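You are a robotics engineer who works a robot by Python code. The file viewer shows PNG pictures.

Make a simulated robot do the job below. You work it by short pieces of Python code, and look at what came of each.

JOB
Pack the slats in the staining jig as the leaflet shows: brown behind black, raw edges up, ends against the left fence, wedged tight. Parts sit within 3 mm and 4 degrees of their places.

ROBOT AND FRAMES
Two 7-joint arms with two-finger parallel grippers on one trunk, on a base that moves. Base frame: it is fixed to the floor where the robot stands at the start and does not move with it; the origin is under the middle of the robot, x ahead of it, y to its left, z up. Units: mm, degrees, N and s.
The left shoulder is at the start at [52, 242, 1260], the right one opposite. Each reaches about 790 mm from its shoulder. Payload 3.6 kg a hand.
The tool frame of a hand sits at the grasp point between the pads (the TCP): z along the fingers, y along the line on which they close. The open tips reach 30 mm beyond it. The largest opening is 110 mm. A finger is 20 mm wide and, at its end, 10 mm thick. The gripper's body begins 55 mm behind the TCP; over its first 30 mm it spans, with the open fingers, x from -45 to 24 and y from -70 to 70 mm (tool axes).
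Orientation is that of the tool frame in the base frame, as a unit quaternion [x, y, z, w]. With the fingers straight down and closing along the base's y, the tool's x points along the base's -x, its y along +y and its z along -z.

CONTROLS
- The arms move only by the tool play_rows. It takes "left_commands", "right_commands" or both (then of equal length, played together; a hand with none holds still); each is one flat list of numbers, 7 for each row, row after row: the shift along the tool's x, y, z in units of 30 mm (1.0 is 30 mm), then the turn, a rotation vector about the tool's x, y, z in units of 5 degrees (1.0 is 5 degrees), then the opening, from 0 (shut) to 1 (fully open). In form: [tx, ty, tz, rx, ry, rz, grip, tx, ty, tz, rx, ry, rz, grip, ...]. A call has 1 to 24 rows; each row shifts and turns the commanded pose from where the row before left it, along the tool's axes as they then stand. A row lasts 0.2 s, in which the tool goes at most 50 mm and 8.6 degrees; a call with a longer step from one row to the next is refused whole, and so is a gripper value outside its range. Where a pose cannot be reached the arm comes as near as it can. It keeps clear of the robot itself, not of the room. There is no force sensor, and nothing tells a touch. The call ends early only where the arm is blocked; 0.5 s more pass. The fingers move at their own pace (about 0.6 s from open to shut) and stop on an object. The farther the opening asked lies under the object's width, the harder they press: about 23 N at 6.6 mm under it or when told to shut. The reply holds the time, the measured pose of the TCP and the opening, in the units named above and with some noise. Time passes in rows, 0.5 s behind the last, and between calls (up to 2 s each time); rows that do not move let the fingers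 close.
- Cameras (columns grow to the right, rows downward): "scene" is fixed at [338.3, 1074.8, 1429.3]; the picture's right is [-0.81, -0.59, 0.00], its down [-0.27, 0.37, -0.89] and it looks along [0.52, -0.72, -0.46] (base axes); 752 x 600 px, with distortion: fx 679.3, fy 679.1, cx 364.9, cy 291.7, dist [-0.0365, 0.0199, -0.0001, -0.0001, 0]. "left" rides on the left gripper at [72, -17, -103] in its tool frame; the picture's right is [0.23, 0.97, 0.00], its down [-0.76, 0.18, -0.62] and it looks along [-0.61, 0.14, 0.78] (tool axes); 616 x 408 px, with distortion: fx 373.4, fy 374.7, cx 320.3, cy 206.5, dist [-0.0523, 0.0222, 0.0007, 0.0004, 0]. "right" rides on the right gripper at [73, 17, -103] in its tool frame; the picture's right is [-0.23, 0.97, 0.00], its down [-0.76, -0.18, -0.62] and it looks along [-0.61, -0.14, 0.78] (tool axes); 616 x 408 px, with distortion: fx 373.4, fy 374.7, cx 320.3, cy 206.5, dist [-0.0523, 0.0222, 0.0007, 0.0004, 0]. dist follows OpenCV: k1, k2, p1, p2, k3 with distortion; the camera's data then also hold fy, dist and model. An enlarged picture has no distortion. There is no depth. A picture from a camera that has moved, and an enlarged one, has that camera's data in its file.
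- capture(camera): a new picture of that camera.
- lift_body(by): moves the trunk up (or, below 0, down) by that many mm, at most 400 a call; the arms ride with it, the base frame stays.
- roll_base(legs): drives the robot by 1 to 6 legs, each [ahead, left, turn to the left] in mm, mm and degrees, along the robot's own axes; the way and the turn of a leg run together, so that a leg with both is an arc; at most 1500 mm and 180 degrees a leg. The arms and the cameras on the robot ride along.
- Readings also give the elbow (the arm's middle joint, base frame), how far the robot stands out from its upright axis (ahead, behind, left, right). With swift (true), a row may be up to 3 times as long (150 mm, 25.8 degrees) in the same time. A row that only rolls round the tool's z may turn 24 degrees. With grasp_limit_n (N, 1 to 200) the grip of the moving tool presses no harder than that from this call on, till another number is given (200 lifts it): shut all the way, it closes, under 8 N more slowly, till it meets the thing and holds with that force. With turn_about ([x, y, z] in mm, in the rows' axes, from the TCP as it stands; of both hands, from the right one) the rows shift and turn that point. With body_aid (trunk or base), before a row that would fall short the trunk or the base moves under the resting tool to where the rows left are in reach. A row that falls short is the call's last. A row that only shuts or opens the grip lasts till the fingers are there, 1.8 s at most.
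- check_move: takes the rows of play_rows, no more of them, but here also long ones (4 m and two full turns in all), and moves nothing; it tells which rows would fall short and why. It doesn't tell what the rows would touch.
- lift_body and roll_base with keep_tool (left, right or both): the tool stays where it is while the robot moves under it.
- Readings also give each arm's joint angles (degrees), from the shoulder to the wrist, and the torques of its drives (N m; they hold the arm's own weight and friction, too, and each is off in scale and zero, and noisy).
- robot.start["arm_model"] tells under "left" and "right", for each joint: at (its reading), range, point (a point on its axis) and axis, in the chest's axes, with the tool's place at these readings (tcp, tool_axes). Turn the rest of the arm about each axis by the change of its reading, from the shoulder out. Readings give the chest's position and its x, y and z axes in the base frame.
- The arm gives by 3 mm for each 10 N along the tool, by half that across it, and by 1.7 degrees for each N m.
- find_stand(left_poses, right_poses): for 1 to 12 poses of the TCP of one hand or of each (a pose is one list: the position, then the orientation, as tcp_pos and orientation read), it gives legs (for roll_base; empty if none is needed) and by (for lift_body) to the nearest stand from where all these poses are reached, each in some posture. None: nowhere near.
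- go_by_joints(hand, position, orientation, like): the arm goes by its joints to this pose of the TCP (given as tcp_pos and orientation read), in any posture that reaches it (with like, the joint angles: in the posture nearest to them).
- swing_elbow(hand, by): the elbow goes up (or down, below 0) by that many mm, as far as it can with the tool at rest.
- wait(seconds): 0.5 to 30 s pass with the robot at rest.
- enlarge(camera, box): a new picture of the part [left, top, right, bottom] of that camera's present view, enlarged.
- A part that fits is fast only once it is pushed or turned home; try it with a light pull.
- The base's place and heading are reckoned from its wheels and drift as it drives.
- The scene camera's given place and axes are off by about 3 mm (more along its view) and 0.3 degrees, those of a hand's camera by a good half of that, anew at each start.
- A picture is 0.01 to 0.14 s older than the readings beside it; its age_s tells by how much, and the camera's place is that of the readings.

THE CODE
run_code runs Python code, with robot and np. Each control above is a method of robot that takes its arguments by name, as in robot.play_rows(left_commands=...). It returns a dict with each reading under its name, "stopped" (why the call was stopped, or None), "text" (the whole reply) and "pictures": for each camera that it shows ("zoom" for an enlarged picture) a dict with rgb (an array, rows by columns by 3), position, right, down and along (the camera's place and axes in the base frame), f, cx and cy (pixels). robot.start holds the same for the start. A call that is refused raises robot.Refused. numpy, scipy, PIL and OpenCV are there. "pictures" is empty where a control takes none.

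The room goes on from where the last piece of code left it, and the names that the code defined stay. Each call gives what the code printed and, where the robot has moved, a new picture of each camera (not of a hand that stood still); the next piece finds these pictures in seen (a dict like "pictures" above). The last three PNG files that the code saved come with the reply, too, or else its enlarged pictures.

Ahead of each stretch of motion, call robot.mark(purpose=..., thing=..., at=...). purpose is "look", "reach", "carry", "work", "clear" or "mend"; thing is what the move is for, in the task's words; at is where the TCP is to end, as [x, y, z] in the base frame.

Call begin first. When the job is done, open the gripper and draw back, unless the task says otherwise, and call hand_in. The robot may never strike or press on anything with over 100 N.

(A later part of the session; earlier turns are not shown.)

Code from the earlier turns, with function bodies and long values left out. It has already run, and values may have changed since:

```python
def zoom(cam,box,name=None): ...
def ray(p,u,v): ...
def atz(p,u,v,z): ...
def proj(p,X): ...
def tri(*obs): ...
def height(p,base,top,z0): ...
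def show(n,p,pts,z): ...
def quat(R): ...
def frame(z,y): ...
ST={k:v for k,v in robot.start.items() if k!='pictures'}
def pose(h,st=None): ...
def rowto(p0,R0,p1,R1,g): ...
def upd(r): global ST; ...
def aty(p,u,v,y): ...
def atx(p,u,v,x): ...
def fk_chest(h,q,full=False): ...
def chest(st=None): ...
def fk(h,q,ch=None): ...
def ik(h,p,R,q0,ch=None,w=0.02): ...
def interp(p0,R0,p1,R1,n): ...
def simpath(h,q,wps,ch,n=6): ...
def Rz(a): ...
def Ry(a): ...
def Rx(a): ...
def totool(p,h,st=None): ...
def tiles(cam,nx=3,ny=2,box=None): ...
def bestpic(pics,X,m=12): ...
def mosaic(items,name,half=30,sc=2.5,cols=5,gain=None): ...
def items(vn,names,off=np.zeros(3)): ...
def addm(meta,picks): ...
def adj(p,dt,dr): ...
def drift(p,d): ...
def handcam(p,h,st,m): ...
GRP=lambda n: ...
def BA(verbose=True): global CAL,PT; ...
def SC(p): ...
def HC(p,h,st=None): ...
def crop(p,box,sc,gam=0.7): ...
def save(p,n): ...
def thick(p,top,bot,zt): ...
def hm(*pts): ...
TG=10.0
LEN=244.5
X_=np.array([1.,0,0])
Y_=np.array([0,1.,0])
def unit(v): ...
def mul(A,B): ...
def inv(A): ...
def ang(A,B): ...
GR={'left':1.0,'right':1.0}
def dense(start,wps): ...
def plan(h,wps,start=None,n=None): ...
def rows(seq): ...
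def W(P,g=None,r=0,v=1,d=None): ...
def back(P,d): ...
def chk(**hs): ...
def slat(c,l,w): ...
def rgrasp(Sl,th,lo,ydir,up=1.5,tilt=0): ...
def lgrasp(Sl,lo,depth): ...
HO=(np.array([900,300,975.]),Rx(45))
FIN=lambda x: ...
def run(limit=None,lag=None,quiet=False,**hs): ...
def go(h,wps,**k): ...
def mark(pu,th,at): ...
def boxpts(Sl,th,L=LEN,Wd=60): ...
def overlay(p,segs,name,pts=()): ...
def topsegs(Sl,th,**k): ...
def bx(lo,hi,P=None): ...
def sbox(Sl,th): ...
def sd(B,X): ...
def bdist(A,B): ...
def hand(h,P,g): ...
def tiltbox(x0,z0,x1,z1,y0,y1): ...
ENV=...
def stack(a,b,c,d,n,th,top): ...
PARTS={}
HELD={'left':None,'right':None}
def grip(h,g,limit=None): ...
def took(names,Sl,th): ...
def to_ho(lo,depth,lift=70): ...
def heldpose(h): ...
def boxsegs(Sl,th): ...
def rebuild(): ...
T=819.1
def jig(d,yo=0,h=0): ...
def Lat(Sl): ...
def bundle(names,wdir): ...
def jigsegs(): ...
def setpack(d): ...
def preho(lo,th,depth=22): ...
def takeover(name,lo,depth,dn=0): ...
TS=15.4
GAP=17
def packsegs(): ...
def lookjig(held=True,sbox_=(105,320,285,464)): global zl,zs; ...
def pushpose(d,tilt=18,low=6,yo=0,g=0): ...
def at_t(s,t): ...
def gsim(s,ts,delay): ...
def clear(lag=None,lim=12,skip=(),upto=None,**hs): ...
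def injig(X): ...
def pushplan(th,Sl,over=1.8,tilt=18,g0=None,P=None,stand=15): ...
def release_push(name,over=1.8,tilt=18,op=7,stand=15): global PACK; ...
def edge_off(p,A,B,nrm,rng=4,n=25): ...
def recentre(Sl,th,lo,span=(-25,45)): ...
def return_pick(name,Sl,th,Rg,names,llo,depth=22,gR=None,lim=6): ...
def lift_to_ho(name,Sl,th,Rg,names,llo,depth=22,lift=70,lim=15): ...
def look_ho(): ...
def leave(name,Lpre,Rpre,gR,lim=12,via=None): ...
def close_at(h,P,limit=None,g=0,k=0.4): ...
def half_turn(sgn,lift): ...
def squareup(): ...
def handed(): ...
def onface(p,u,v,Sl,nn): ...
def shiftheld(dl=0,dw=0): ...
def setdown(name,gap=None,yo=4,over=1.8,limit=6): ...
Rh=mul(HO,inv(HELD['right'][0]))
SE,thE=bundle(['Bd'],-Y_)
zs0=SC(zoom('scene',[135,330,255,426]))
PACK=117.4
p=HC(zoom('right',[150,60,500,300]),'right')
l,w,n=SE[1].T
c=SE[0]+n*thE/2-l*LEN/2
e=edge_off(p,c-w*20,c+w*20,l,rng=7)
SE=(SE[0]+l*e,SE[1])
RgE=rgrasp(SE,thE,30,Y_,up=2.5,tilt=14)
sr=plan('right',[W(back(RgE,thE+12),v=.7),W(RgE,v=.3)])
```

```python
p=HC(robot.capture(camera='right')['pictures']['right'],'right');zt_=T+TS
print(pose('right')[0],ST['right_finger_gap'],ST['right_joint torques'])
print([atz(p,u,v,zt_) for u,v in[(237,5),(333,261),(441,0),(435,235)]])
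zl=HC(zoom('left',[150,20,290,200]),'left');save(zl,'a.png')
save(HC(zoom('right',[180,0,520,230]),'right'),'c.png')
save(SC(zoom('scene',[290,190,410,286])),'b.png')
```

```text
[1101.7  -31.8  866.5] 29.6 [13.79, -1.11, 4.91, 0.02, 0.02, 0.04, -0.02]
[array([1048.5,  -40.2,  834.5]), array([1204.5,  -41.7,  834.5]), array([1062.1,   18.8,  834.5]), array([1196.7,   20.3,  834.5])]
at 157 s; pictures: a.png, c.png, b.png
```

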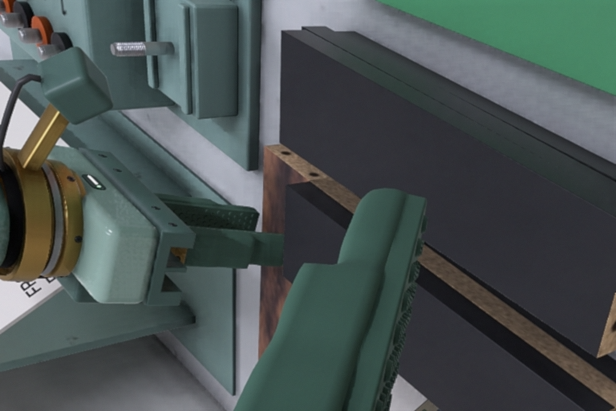

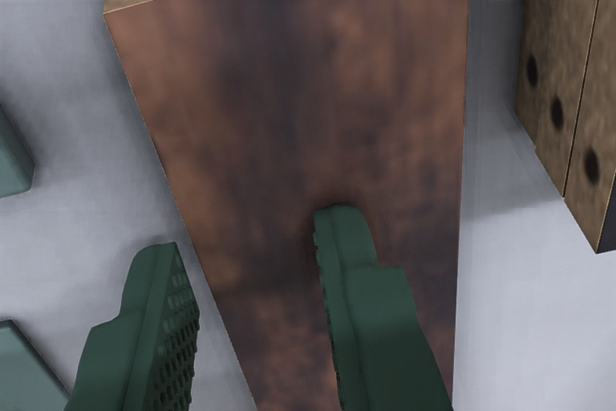

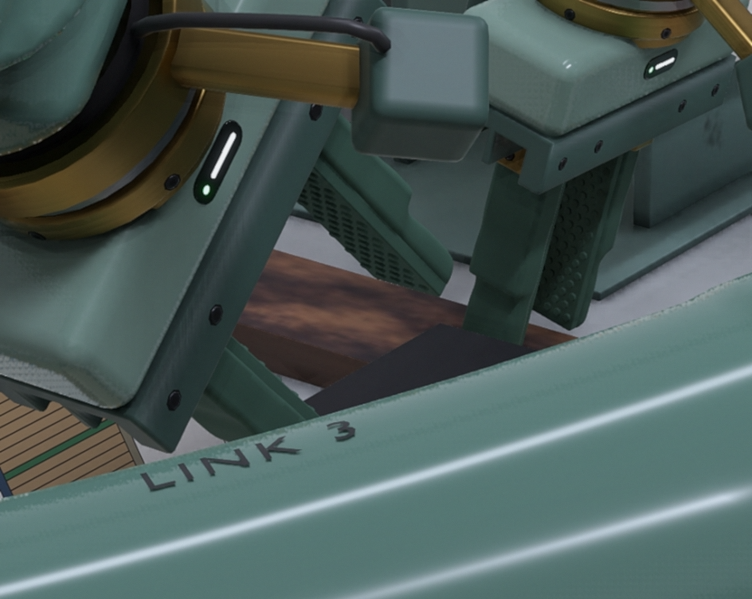

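```python
SE=slat([1048.5+LEN/2,-10.7,T+TS/2],[1,0,0],-Y_);PARTS['Bd']=(SE,TS);RgE=rgrasp(SE,thE,30,Y_,up=2.5,tilt=14)
GR['right']=29.6/110;P=pose('right')
sr=plan('right',[W(P,d=[-3,0,20],g=.45,v=.4,r=8),W(back(RgE,36),g=.66,v=.5)]);clear(right=sr,lim=12)
mark('mend','brown slat',back(RgE,36)[0]);run(right=sr)
SE=recentre(SE,thE,30,span=(-20,60))
```

```text
rows 3 near: {'r.tip+1/Bd': (0.8, 0.0), 'r.tip-1/Bd': (5.1, 0.0), 'r.body/drill': (10.5, 0.0)}
right 3 rows [1122.5  -10.7  885.7] err [-2.3  0.  -2.4] ang 0.50 gap 72.8 q [101, 36, -109, 75, 106, -73, 62] elb [842, -151, 1150]
edge offsets [[1.5, 1.6], [1.6, 1.7]] shift 1.6 width 59.9
at 158 s; pictures: scene, right, c.png
```

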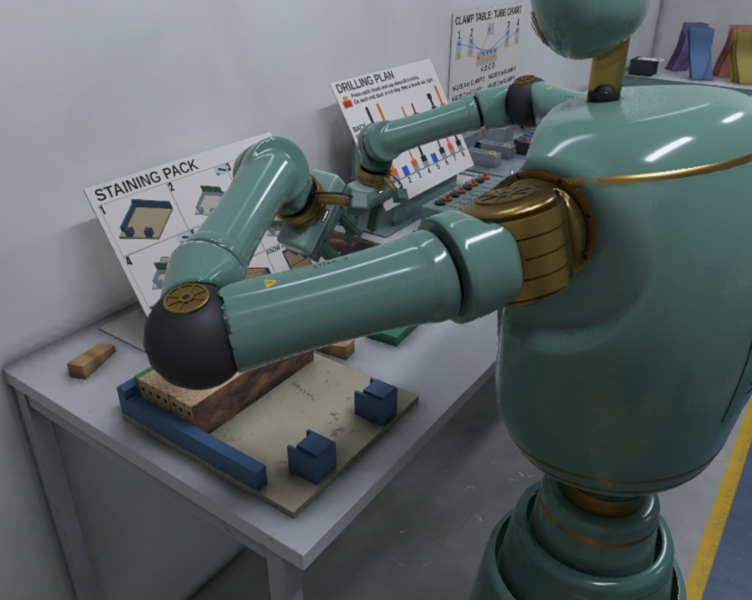

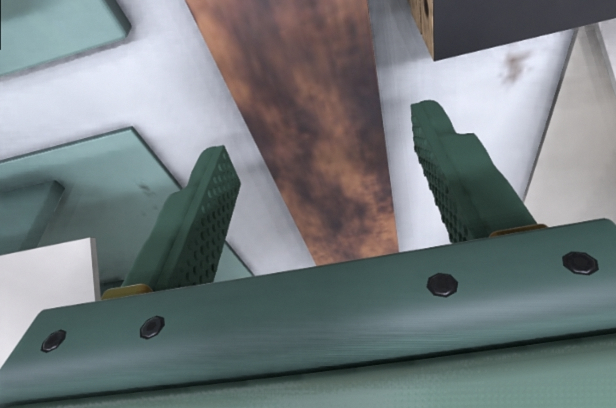

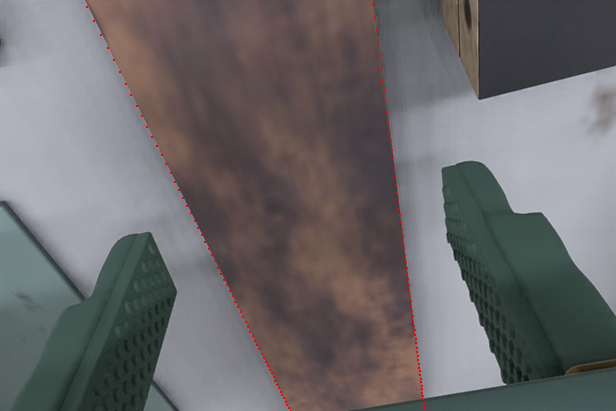

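```python
def verify(Sl,th,Rg,lo):
    e=np.linalg.norm(pose('right')[0]-Rg[0]);S2=recentre(Sl,th,lo,span=(-25,-5) if False else (-30,20));d=np.linalg.norm(S2[0]-Sl[0])
    assert e<3.5 and d<2.8,(e,d)
RgE=rgrasp(SE,thE,30,Y_,up=3,tilt=14)
mark('reach','brown slat',RgE[0]);go('right',[W(RgE,v=.25)])
verify(SE,thE,RgE,30)
close_at('right',RgE);assert 58<ST['right_finger_gap']<62
took(['Bd'],SE,thE);P=pose('right');Rh=mul(HO,inv(HELD['right'][0]))
sr=plan('right',[W(P,d=[0,0,12],v=.4),W(P,d=[-8,-6,90],r=30),W((np.array([1035,0,975.]),Rz(8)@P[1]),r=40),W((np.array([965,130,995.]),Rx(10)@Rz(90)@P[1]),r=40),W(Rh)])
clear(right=sr,lim=35,skip=('plate','table'))
```

```text
right 4 rows [1134.   -10.2  853.2] err [ 0.5  2.1 -0.4] ang 0.50 gap 72.8 q [96, 33, -108, 68, 105, -70, 57] elb [848, -140, 1132]
edge offsets [[-0.4, -0.5], [-0.4, -0.3]] shift -0.4 width 59.9
right gap 59.6 err [ 0.1  0.6 -0.4] ang 0.36
rows 27 near: {'r.load/leaflet': (3.0, 6.0), 'l.tip-1/r.load': (6.3, 21.0), 'r.load/K1b': (14.0, 0.0), 'r.load/K1c': (14.0, 0.0), 'r.load/K1a': (14.6, 2.0), 'r.body/drill': (14.7, 3.0), 'l.tip+1/r.load': (19.7, 21.0), 'r.body/leaflet': (21.3, 0.0), 'r.up/drill': (21.3, 2.0)}
at 160 s; pictures: scene, right, c.png
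```

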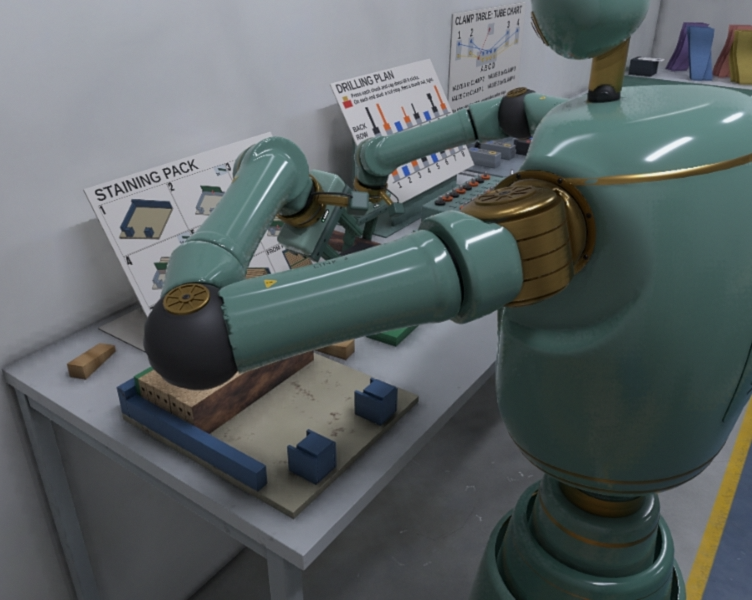

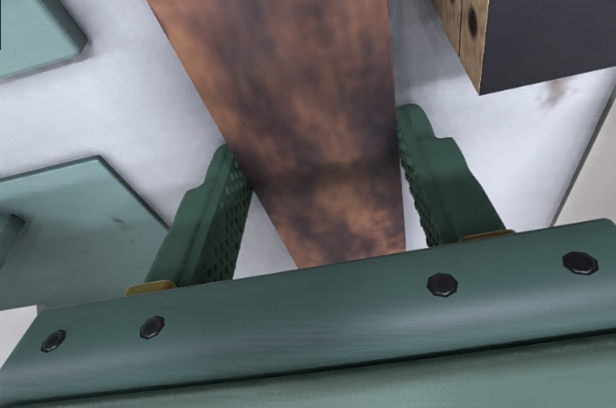

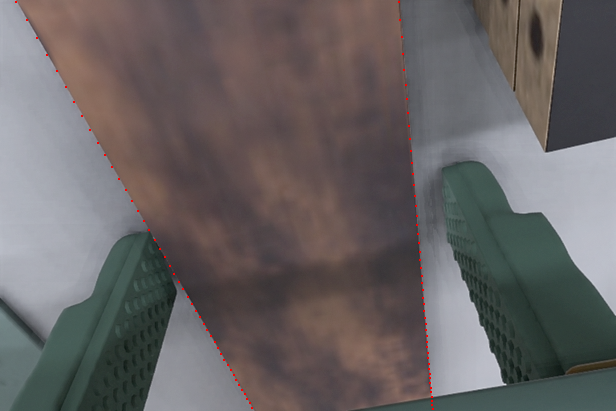

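```python
sr=plan('right',[W(P,d=[0,0,12],v=.4),W(P,d=[-8,-6,90],r=30),W((np.array([1030,-15,965.]),P[1]),r=35),W((np.array([960,70,970.]),Rx(5)@Rz(80)@P[1]),r=40),W((np.array([938,200,982.]),Rx(25)@Rz(150)@P[1]),r=40),W(Rh)])
assert clear(right=sr,lim=35,skip=('plate','table','K1a','K1b','K1c'))>12
mark('carry','brown slat',Rh[0]);run(right=sr);o=look_ho()
```

```text
rows 28 near: {'r.body/drill': (14.4, 3.0), 'r.load/leaflet': (17.2, 7.0), 'r.body/leaflet': (21.3, 0.0), 'r.up/drill': (21.3, 2.0), 'r.load/block': (26.2, 3.0), 'r.load/K2a': (27.1, 3.5), 'r.fing+1/leaflet': (29.4, 0.0), 'r.load/K2b': (31.3, 3.0), 'r.load/K2c': (33.4, 2.0)}
right 28 rows [939.7 280.6 995.2] err [ 2.6 -0.8  1.5] ang 0.58 gap 59.6 q [81, 26, -72, 98, 129, -78, -100] elb [852, -103, 1072]
raw face edge offsets [[2.1, 1.0], [1.0, 1.0]]
at 167 s; pictures: scene, right, a.png
```

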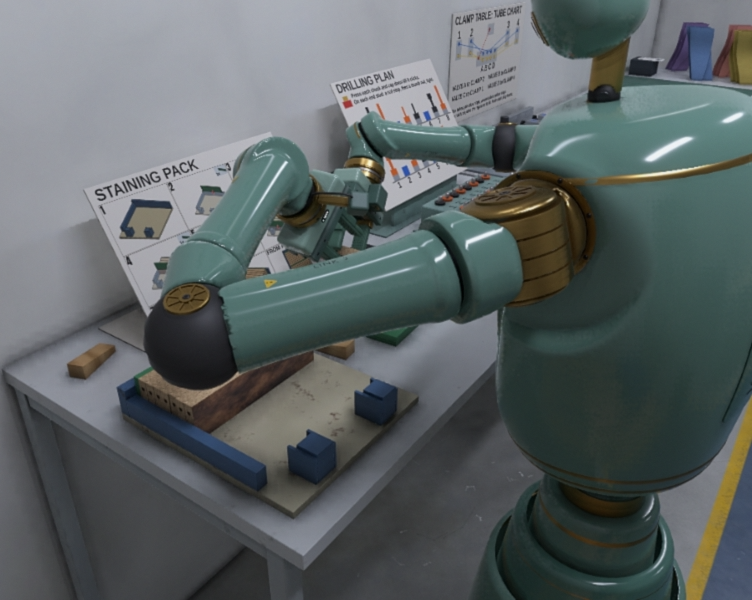

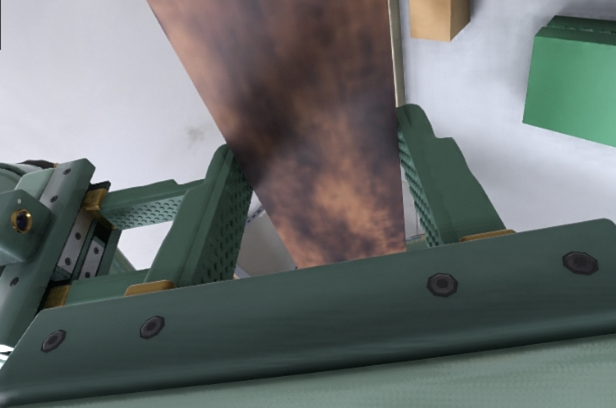

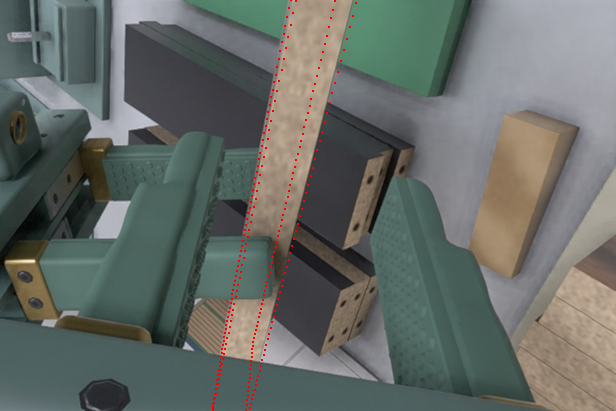

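```python
takeover('brown slat',-18,22,dn=0.8)
assert 14<ST['left_finger_gap']<16.5
CH0=(np.array([521.5,249.5,1261.5]),Ry(5.12))
CH1=(np.array([536,249.5,1211.5]),Ry(7.5))
for nm,ch in(('now',chest()),('-50',CH1),('0',CH0)):
    out=[]
    for d in(133,143,158,174,189,236):
        Pp=pushpose(d+32,18);q,e,er=ik('left',Pp[0],Pp[1],[64,65,-74,132,81,-96,6],ch);out.append((d,round(q[3]),round(e)))
    Rk=rgrasp(PARTS['K1c'][0],TS,25,-X_);q,e,er=ik('right',*Rk,[90,20,-100,60,120,-87,-20],ch)
    print(nm,out,'K1c',q.round(),round(e))
```

```text
rows 3 near: {}
left 3 rows [ 883.1  327.3 1005.5] err [-1.5  1.8  1. ] ang 0.14 gap 40.9 q [80, 53, -71, 128, 115, -67, 88] elb [770, 722, 1100]
left gap 15.0 err [-0.3  1.6  1. ] ang 0.23
in left [-18.3  -0.8  39.9] ang [ 0.2 -0.1  0.1]
now [(133, 141, 1), (143, 141, 6), (158, 141, 14), (174, 141, 22), (189, 141, 29), (236, 141, 50)] K1c [  94.   20. -103.   72.  115.  -88.  -13.] 0
-50 [(133, 133, 0), (143, 135, 0), (158, 138, 0), (174, 140, 0), (189, 141, 6), (236, 141, 31)] K1c [  86.   15. -103.   60.  112.  -83.  -21.] 0
0 [(133, 124, 0), (143, 126, 0), (158, 128, 0), (174, 131, 0), (189, 133, 0), (236, 140, 0)] K1c [  77.    8. -104.   43.  111.  -78.  -32.] 0
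at 169 s; pictures: scene, left, a.png
```

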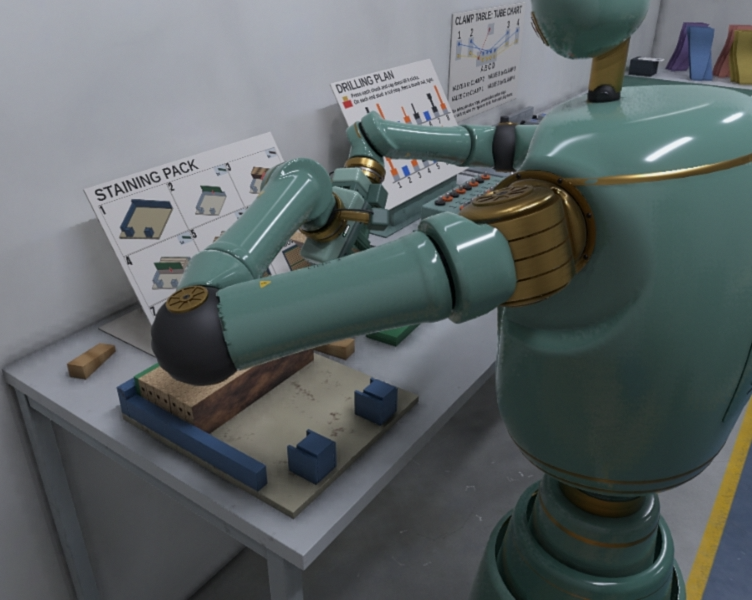

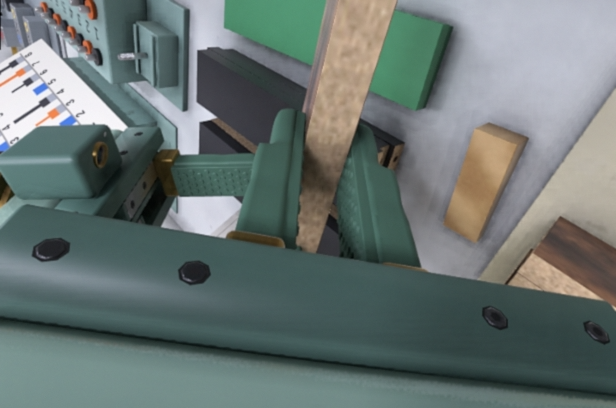

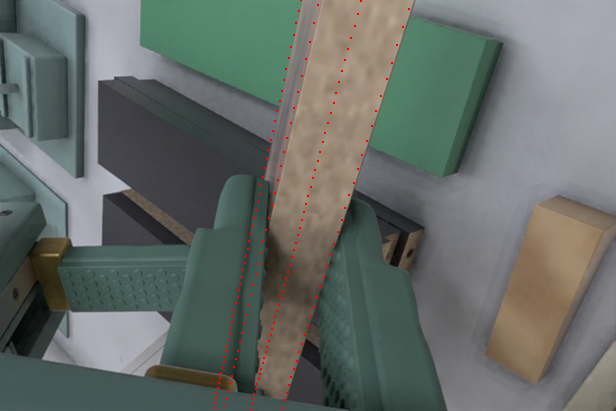

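```python
SF,thF=bundle(['Gb'],X_);RgF=rgrasp(SF,thF,25,-X_,up=2)
Lpre=Lat(jig(PACK+GAP+TS/2,4,72))
leave('brown slat',Lpre,back(RgF,70),.64)
r=upd(robot.lift_body(by=100,keep_tool='both'));print(r['text'])
zs0=SC(zoom('scene',[145,340,265,436]));overlay(zs0,boxsegs(heldpose('left'),TS)+packsegs(),'c.png')
overlay(HC(zoom('left',[130,0,520,280]),'left'),boxsegs(heldpose('left'),TS)+packsegs(),'a.png')
```

```text
rows 17 near: {'l.load/r.tip-1': (8.4, 2.0), 'l.load/r.tip+1': (9.4, 0.0)}
right gap 79.5 [938.6 280.  996.1]
right 17 rows [890.2 125.1 932.2] err [-2.1 -0.2  1.1] ang 0.23 gap 71.2 q [108, 36, -107, 122, 116, -91, 17] elb [839, -148, 1191]
left 17 rows [900.9 527.4 973.3] err [ 0.4 -0.4 -0.6] ang 0.12 gap 15.0 q [83, 63, -70, 124, 129, -122, 12] elb [728, 754, 1125]
t: 176.0
left_tcp_pos: [899.9, 527.8, 971.6]
left_orientation: [0.703, 0.711, 0.0, 0.0]
left_finger_gap: 15.0
left_joint angles: [64.0, 58.3, -70.1, 114.8, 108.0, -109.7, -0.4]
left_joint torques: [12.19, 5.66, 7.5, 2.27, 0.2, -0.19, 0.04]
left_elbow: [706.5, 741.8, 1171.1]
right_tcp_pos: [890.8, 125.2, 931.2]
right_orientation: [0.738, -0.675, -0.001, 0.002]
right_finger_gap: 71.2
right_joint angles: [90.8, 31.9, -111.0, 109.6, 102.0, -82.5, 9.2]
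right_joint torques: [14.46, -0.04, 6.43, 1.5, 0.01, 0.0, 0.03]
right_elbow: [818.5, -135.4, 1225.4]
trunk travel left (down, up): [-375.0, 388.0]
robot x, y, heading: [489.9, 248.5, 0.1]
stands out: [468.0, 302.0, 565.0, 453.0]
chest position: [522.5, 248.5, 1260.6]
chest axes: [[0.9959, 0.0019, -0.09], [-0.0019, 1.0, -0.0001], [0.09, 0.0003, 0.9959]]
at 176 s; pictures: scene, right, left, c.png, a.png
```

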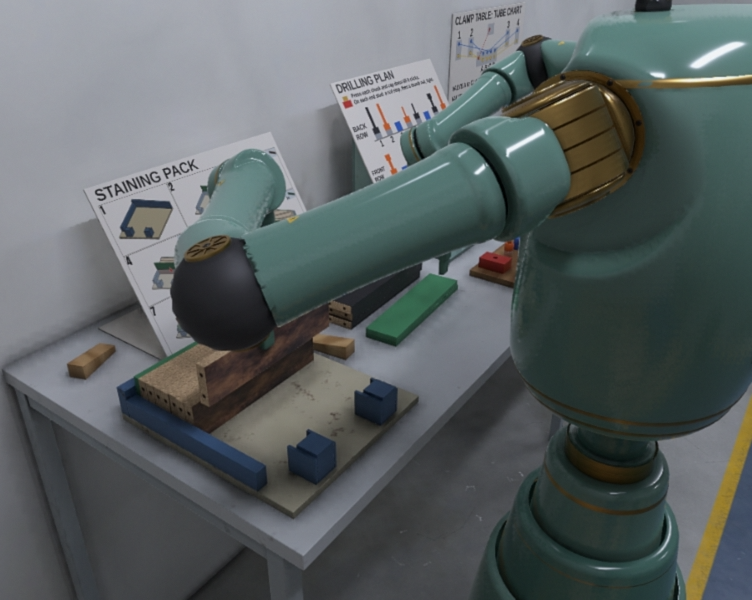

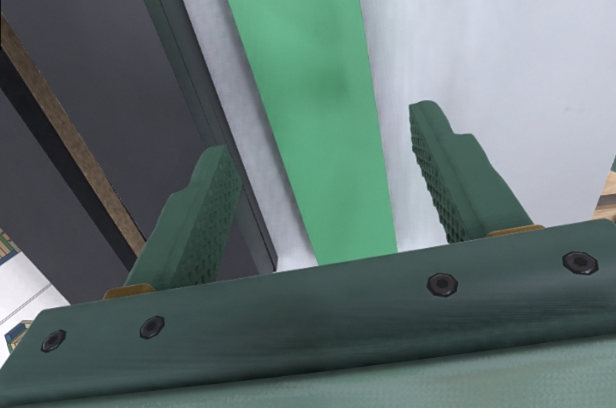

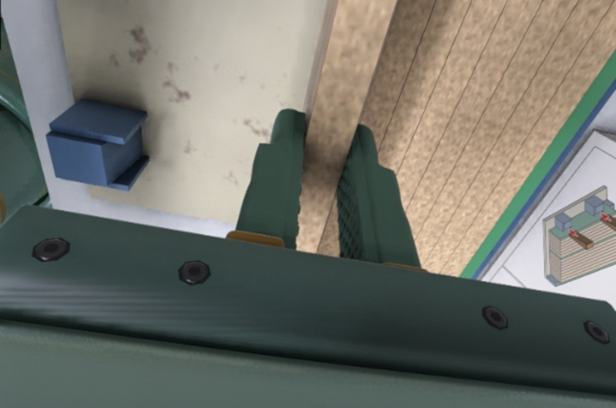

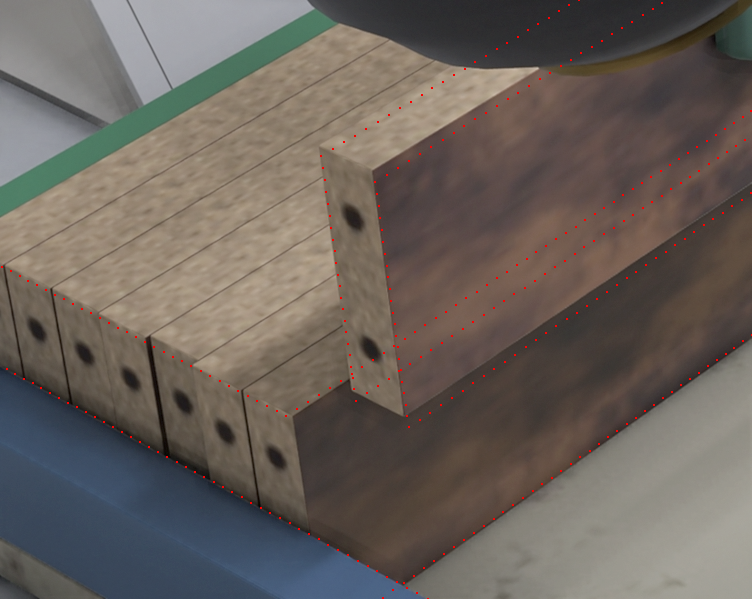

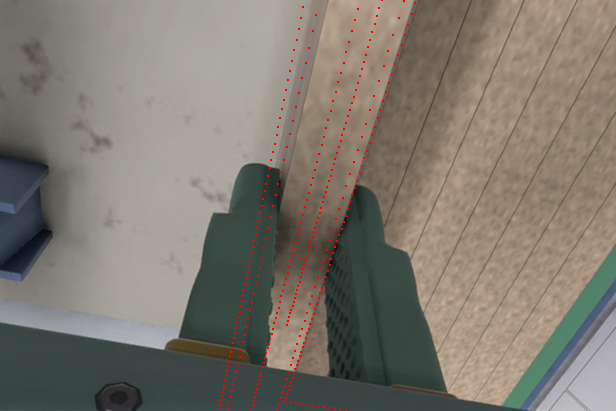

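```python
ENV['chest']=bx([420,80,800],[655,420,1400])
shiftheld(0,1.0)
setdown('brown slat')
release_push('brown slat')
lookjig(held=False,sbox_=(110,345,290,489))
SF=recentre(SF,thF,25,span=(-30,40))
```

```text
left 4 rows [902.1 526.9 901.8] err [ 1.6 -0.9  0.9] ang 0.31 gap 15.0 q [55, 55, -71, 108, 96, -101, -8] elb [701, 729, 1140]
left 3 rows [900.9 532.4 902.9] err [-1.2 -1.2  1.5] ang 0.55 gap 15.3 q [55, 56, -70, 109, 95, -100, -9] elb [699, 734, 1142]
held centre [901.3 513.9 864.1] model [900.6 513.6 862. ]
left gap 22.1 [901.2 533.6 902.4]
rows 14 near: {'l.tip+1/pack': (2.6, 0.0), 'l.tip-1/new': (3.2, 0.0), 'l.tip+1/new': (3.7, 0.0)}
left 14 rows [891.  513.  870.6] err [-2.1 -0.5  1. ] ang 0.20 gap 0.0 q [45, 58, -72, 118, 63, -84, -2] elb [668, 741, 1117]
tip d 133.03603094646084 pack 132.8
edge offsets [[-1.8, -1.8], [-1.4, -1.5]] shift -1.6 width 59.6
at 182 s; pictures: scene, left, a.png, b.png, c.png
```

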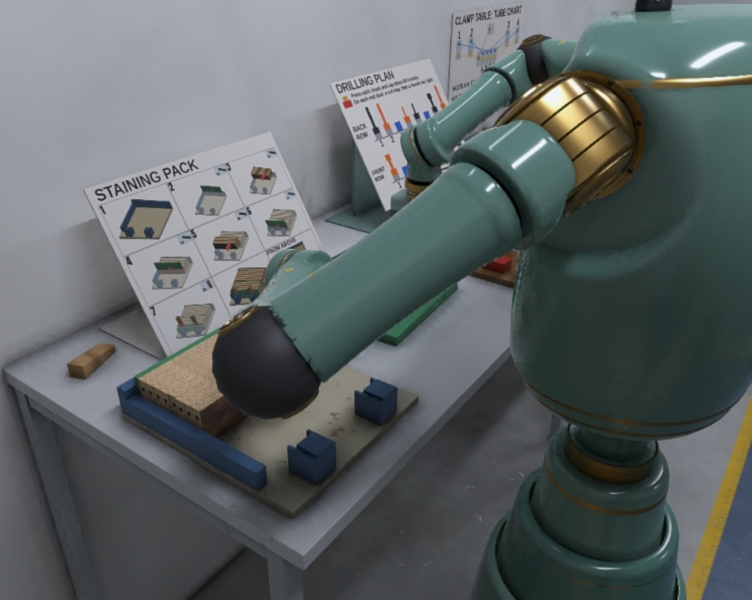

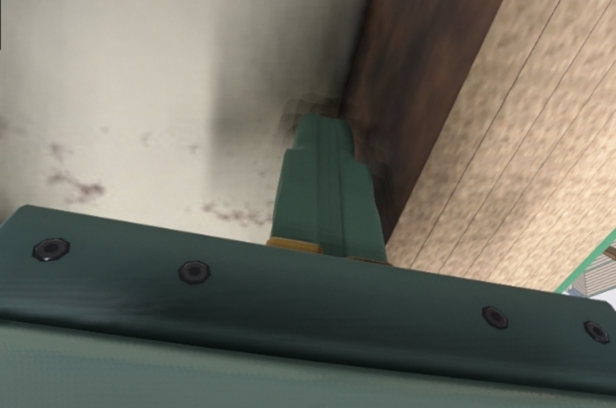

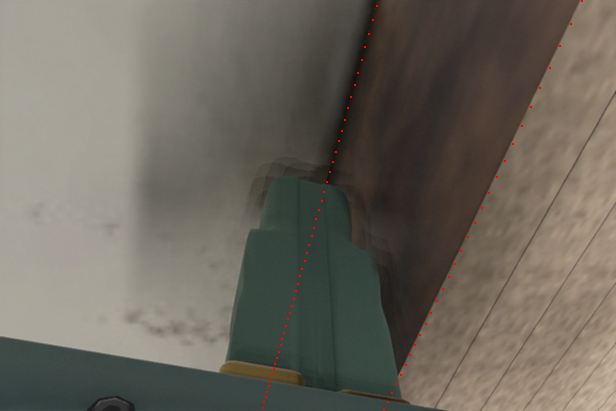

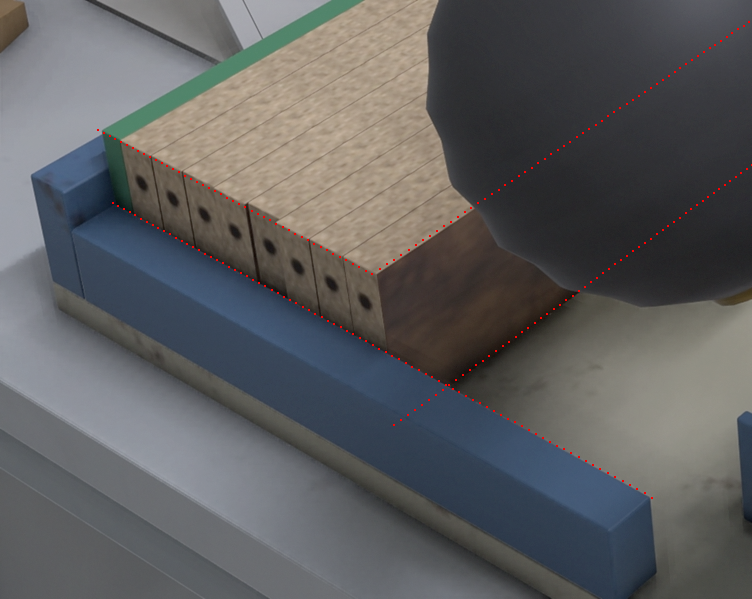

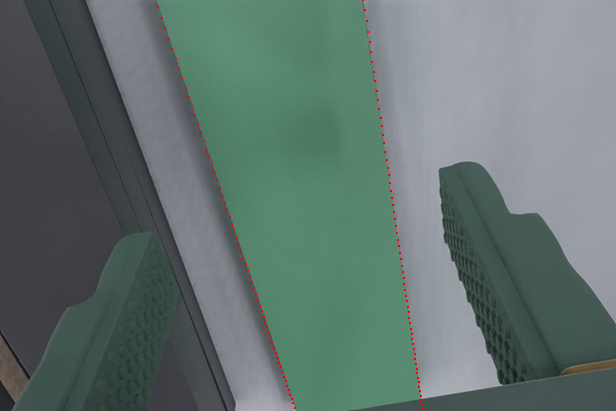

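```python
PACK=133.0;setpack(PACK)
SF=(SF[0]+[0.6,0,0],SF[1]);PARTS['Gb']=(SF,TG);RgF=rgrasp(SF,thF,25,-X_,up=2.2)
return_pick('green board',SF,thF,RgF,['Gb'],-20)
verify(SF,thF,RgF,25)
save(SC(zoom('scene',[385,262,465,326])),'b.png')
```

```text
rows 17 near: {'l.tip+1/pack': (-0.2, 0.0), 'l.fing+1/pack': (3.8, 0.0), 'r.tip-1/Gc': (5.0, 19.0), 'r.tip+1/Gb': (5.2, 18.0), 'r.tip-1/Gb': (5.2, 18.0)}
left 17 rows [ 882.9  365.  1039.6] err [ 2.9 -0.8 -1.2] ang 0.42 gap 35.9 q [56, 54, -60, 120, 115, -71, 74] elb [709, 728, 1139]
right 17 rows [890.7 127.3 862.4] err [-0.5  2.2  1.1] ang 0.33 gap 71.2 q [82, 30, -112, 102, 92, -77, 6] elb [815, -125, 1182]
edge offsets [[1.6, 1.5], [1.4, 1.4]] shift 1.5 width 60.1
at 186 s; pictures: scene, right, left, c.png, b.png
```

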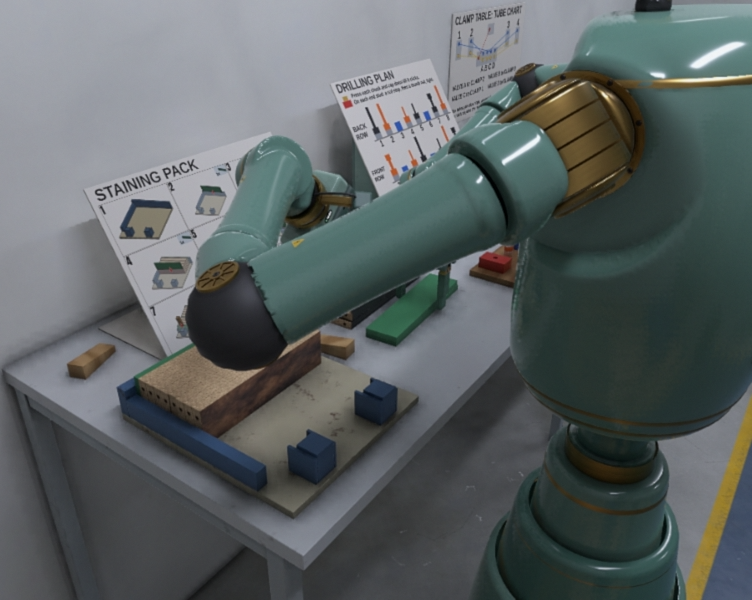

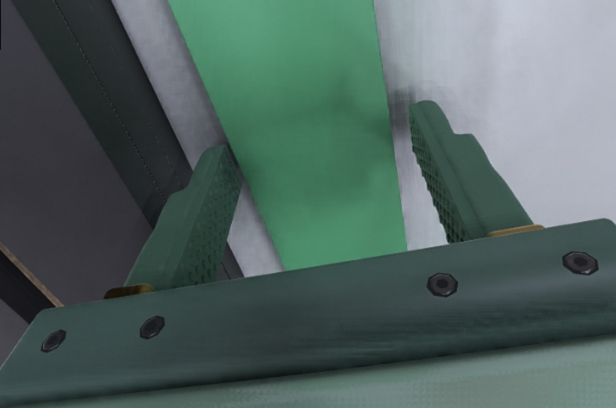

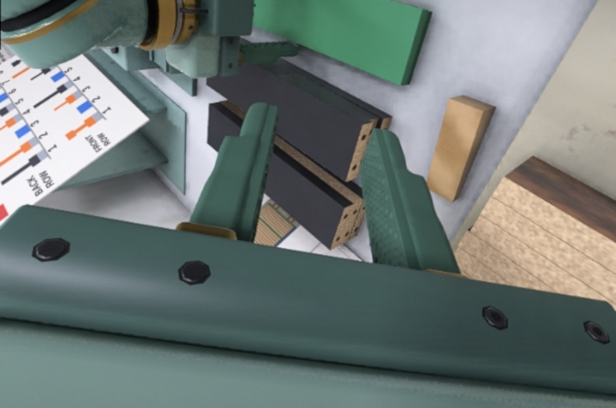

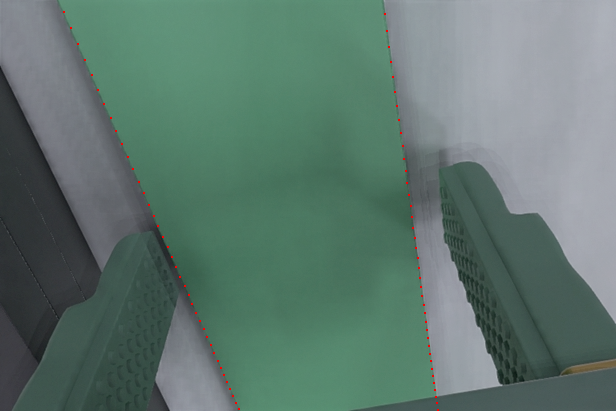

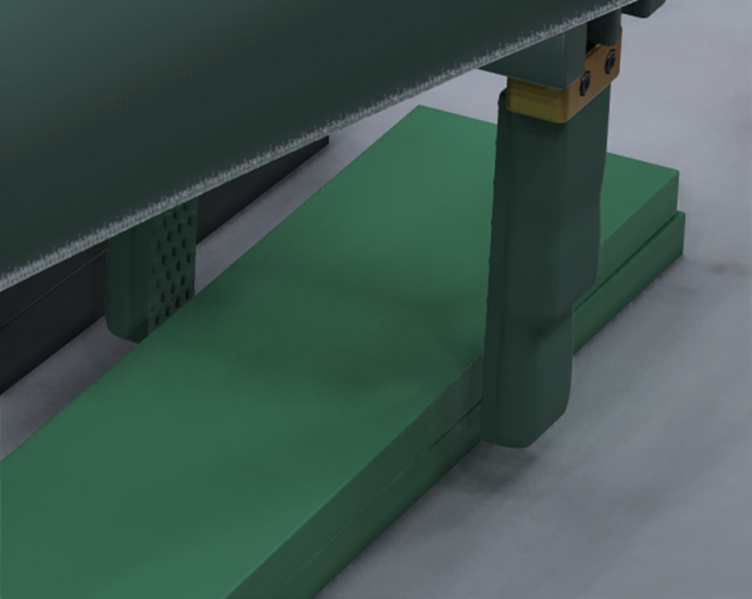

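```python
sq=SC(zoom('scene',[385,262,465,326]));p,R=pose('right');g=ST['right_finger_gap']/2
A=p+R@np.array([-9.5,g,29]);print('tip corner',A,aty(sq,481,440,A[1]),atx(sq,481,440,A[0]))
for uv in[(400,433),(400,476),(400,521)]:
    o,d=ray(sq,*uv);n=SF[1][:,1];s=((SF[0]+1.5*n-30*n-o)@n)/(d@n);print('near side lines z',o+s*d)
save(crop(sq,(380,340,600,530),3.2),'b.png')
```

```text
tip corner [854.4 134.  833.4] [852.6 134.  831.8] [854.4 130.7 829.7]
near side lines z [860.3 151.8 838.9]
near side lines z [860.4 150.9 829. ]
near side lines z [860.5 149.9 818.5]
at 186 s; pictures: b.png
```

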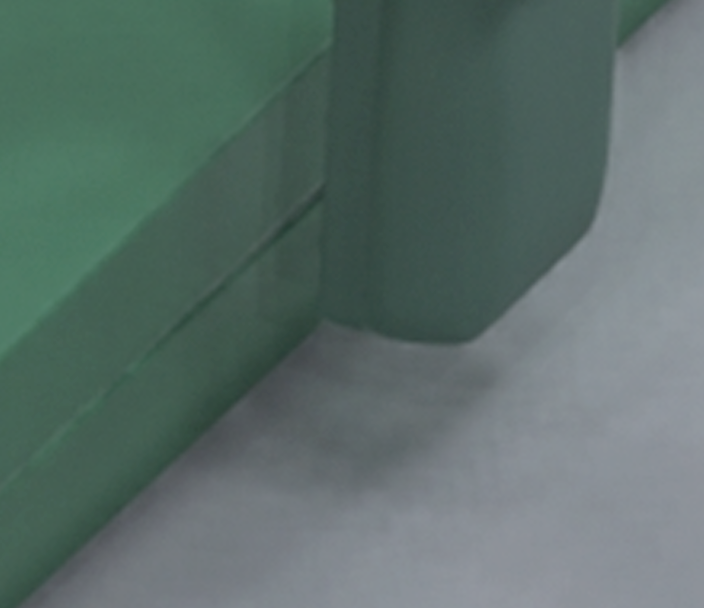

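```python
SF=(SF[0]+[1.0,0,0],SF[1]);RgF=(np.r_[RgF[0][0]+1,pose('right')[0][1:]],RgF[1])
o=lift_to_ho('green board',SF,thF,RgF,['Gb'],-20,lift=75)
```

```text
right gap 59.4 err [-1.2 -2.1 -0.3] ang 0.17
rows 15 near: {'r.load/Gc': (-0.0, 0.0), 'r.tip-1/Gc': (3.0, 0.0), 'r.tip+1/Gc': (3.2, 0.0), 'r.fing-1/K2a': (14.5, 0.0)}
right 15 rows [925.1 280.1 993.1] err [ 0.3 -0.  -1.6] ang 0.16 gap 59.4 q [76, 29, -90, 101, 103, -49, -104] elb [813, -120, 1167]
raw face edge offsets [[2.1, 2.4], [2.6, 2.4]]
at 190 s; pictures: scene, right, a.png
```

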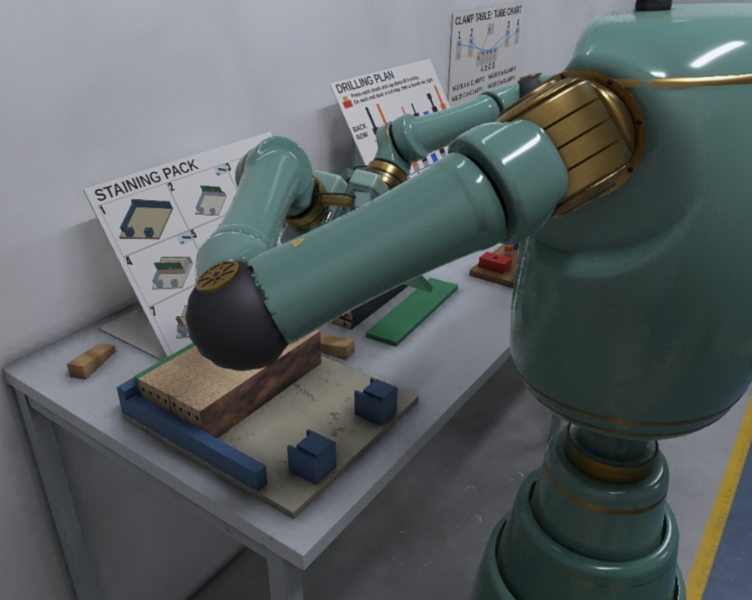

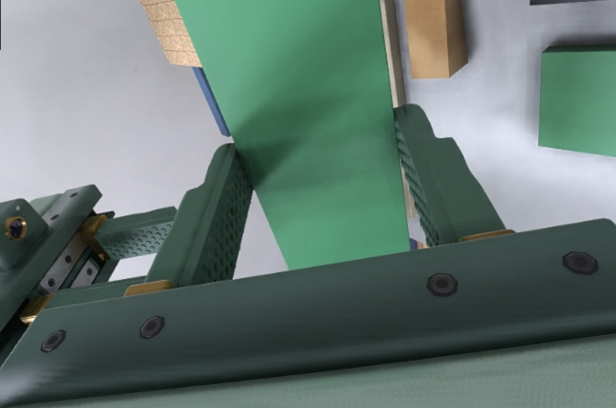

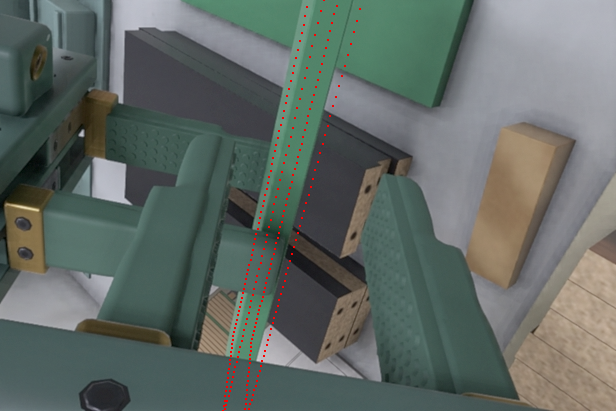

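```python
takeover('green board',-20,22,dn=2.0)
assert 8.5<ST['left_finger_gap']<11
SG,thG=bundle(['K1a'],X_);RgG=rgrasp(SG,thG,25,-X_,up=2.5)
Lpre=Lat(jig(PACK+18+TG/2,4,72))
leave('green board',Lpre,back(RgG,50),.65)
zs0=SC(zoom('scene',[155,340,275,436]));overlay(zs0,boxsegs(heldpose('left'),TG)+packsegs(),'c.png')
```

```text
rows 4 near: {}
left 4 rows [ 879.6  326.9 1001.4] err [-0.6  1.5 -0.2] ang 0.15 gap 35.9 q [53, 47, -63, 118, 104, -68, 75] elb [724, 704, 1117]
left gap 9.5 err [-0.1  0.8 -0.6] ang 0.19
in left [-20.4  -1.5  38.2] ang [0.1 0.3 0.1]
rows 17 near: {'l.load/r.tip-1': (9.0, 1.5), 'l.load/r.tip+1': (9.6, 0.0)}
right gap 79.8 [924.9 280.3 993.4]
right 17 rows [1065.   131.   933.4] err [1.  1.  0.8] ang 0.32 gap 71.7 q [90, 14, -110, 58, 121, -82, -24] elb [852, -39, 1222]
left 17 rows [888.3 530.1 972.6] err [1.8 0.  0.5] ang 0.42 gap 9.5 q [58, 59, -64, 117, 109, -113, 1] elb [696, 745, 1159]
at 197 s; pictures: scene, right, left, a.png, c.png
```

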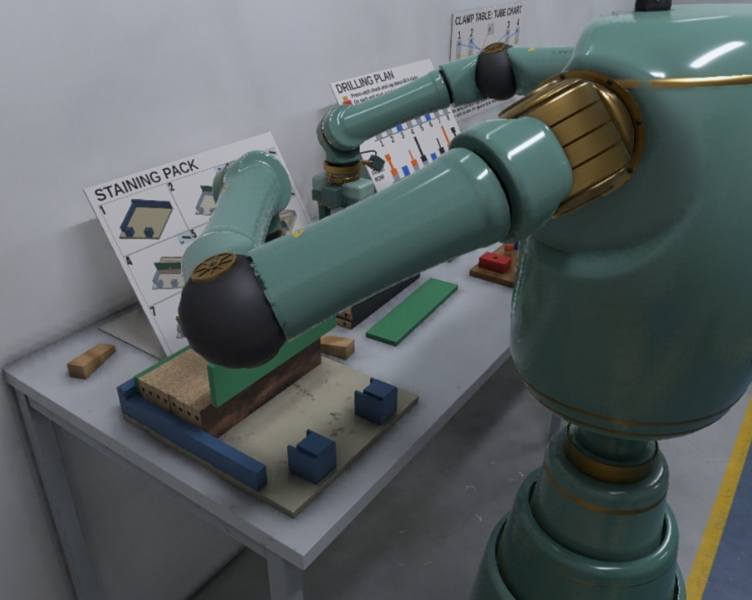

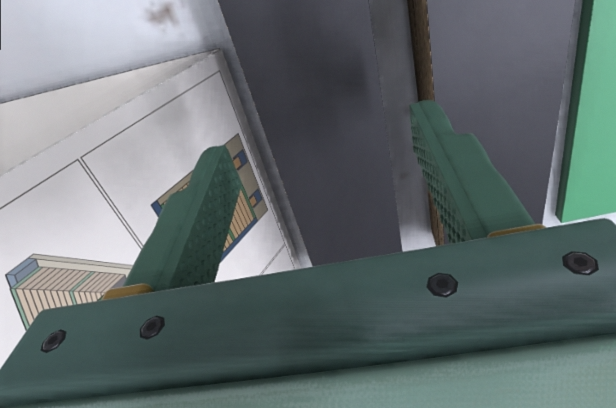

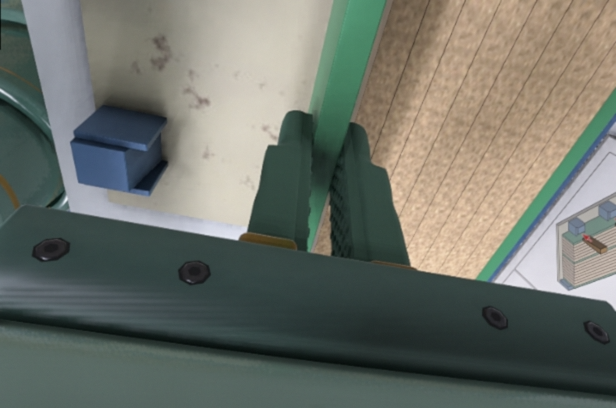

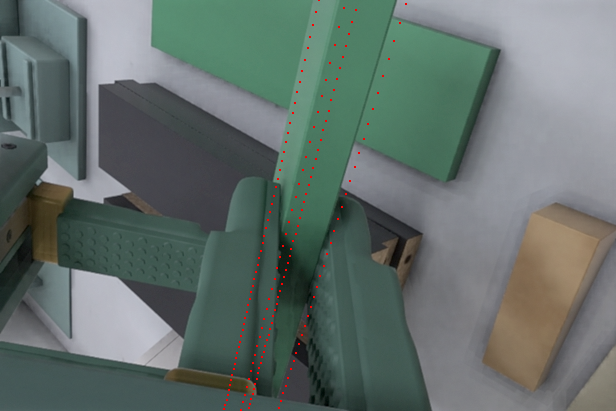

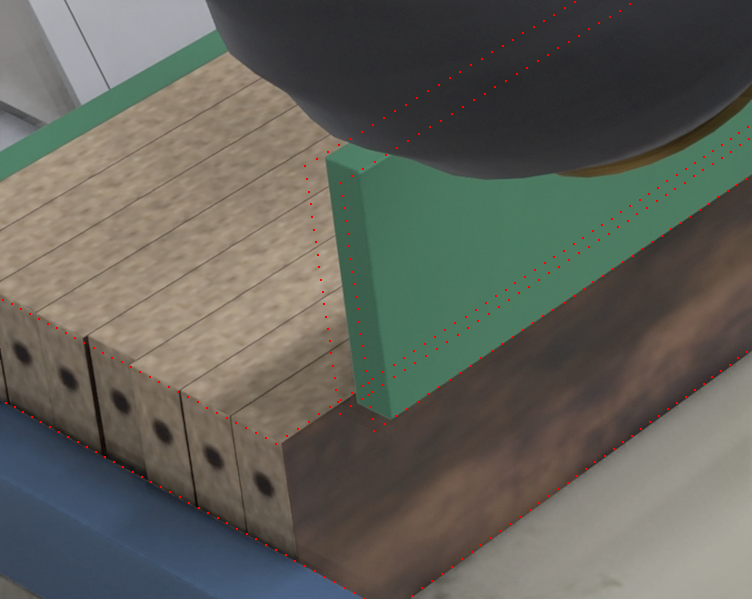

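```python
a=onface(zs0,391,419,heldpose('left'),5);b=onface(zs0,360,174,heldpose('left'),5);print(a,b)
shiftheld((a[0]+b[0])/2+LEN/2,0.8)
setdown('green board',gap=18)
zs0=SC(zoom('scene',[155,370,275,466]));overlay(zs0,boxsegs(heldpose('left'),TG)+packsegs(),'c.png')
release_push('green board',op=10)
lookjig(held=False,sbox_=(110,345,290,489))
```

```text
[-117.6  -29.8    5. ] [-117.3   29.3    5. ]
left 4 rows [887.1 534.9 898.8] err [ 0.6  0.  -0.5] ang 0.26 gap 9.5 q [48, 57, -64, 112, 94, -102, -8] elb [683, 739, 1127]
left 3 rows [885.8 537.6 899.6] err [-1.3 -3.1  1.2] ang 0.39 gap 10.0 q [48, 58, -64, 112, 94, -102, -9] elb [676, 740, 1129]
held centre [886.2 512.1 862.4] model [886.7 513.5 862. ]
left gap 20.0 [887.  541.1 899.3]
rows 14 near: {'l.tip+1/pack': (2.5, 0.0), 'l.tip-1/new': (3.8, 0.0), 'l.fing+1/pack': (5.2, 0.0), 'l.tip+1/new': (6.0, 0.0)}
left 14 rows [880.6 513.2 869.3] err [-2.3 -0.2 -0.3] ang 0.23 gap 0.0 q [38, 58, -66, 120, 62, -87, -2] elb [653, 740, 1107]
tip d 143.50351858229837 pack 143.0
at 203 s; pictures: scene, left, c.png, a.png, b.png
```

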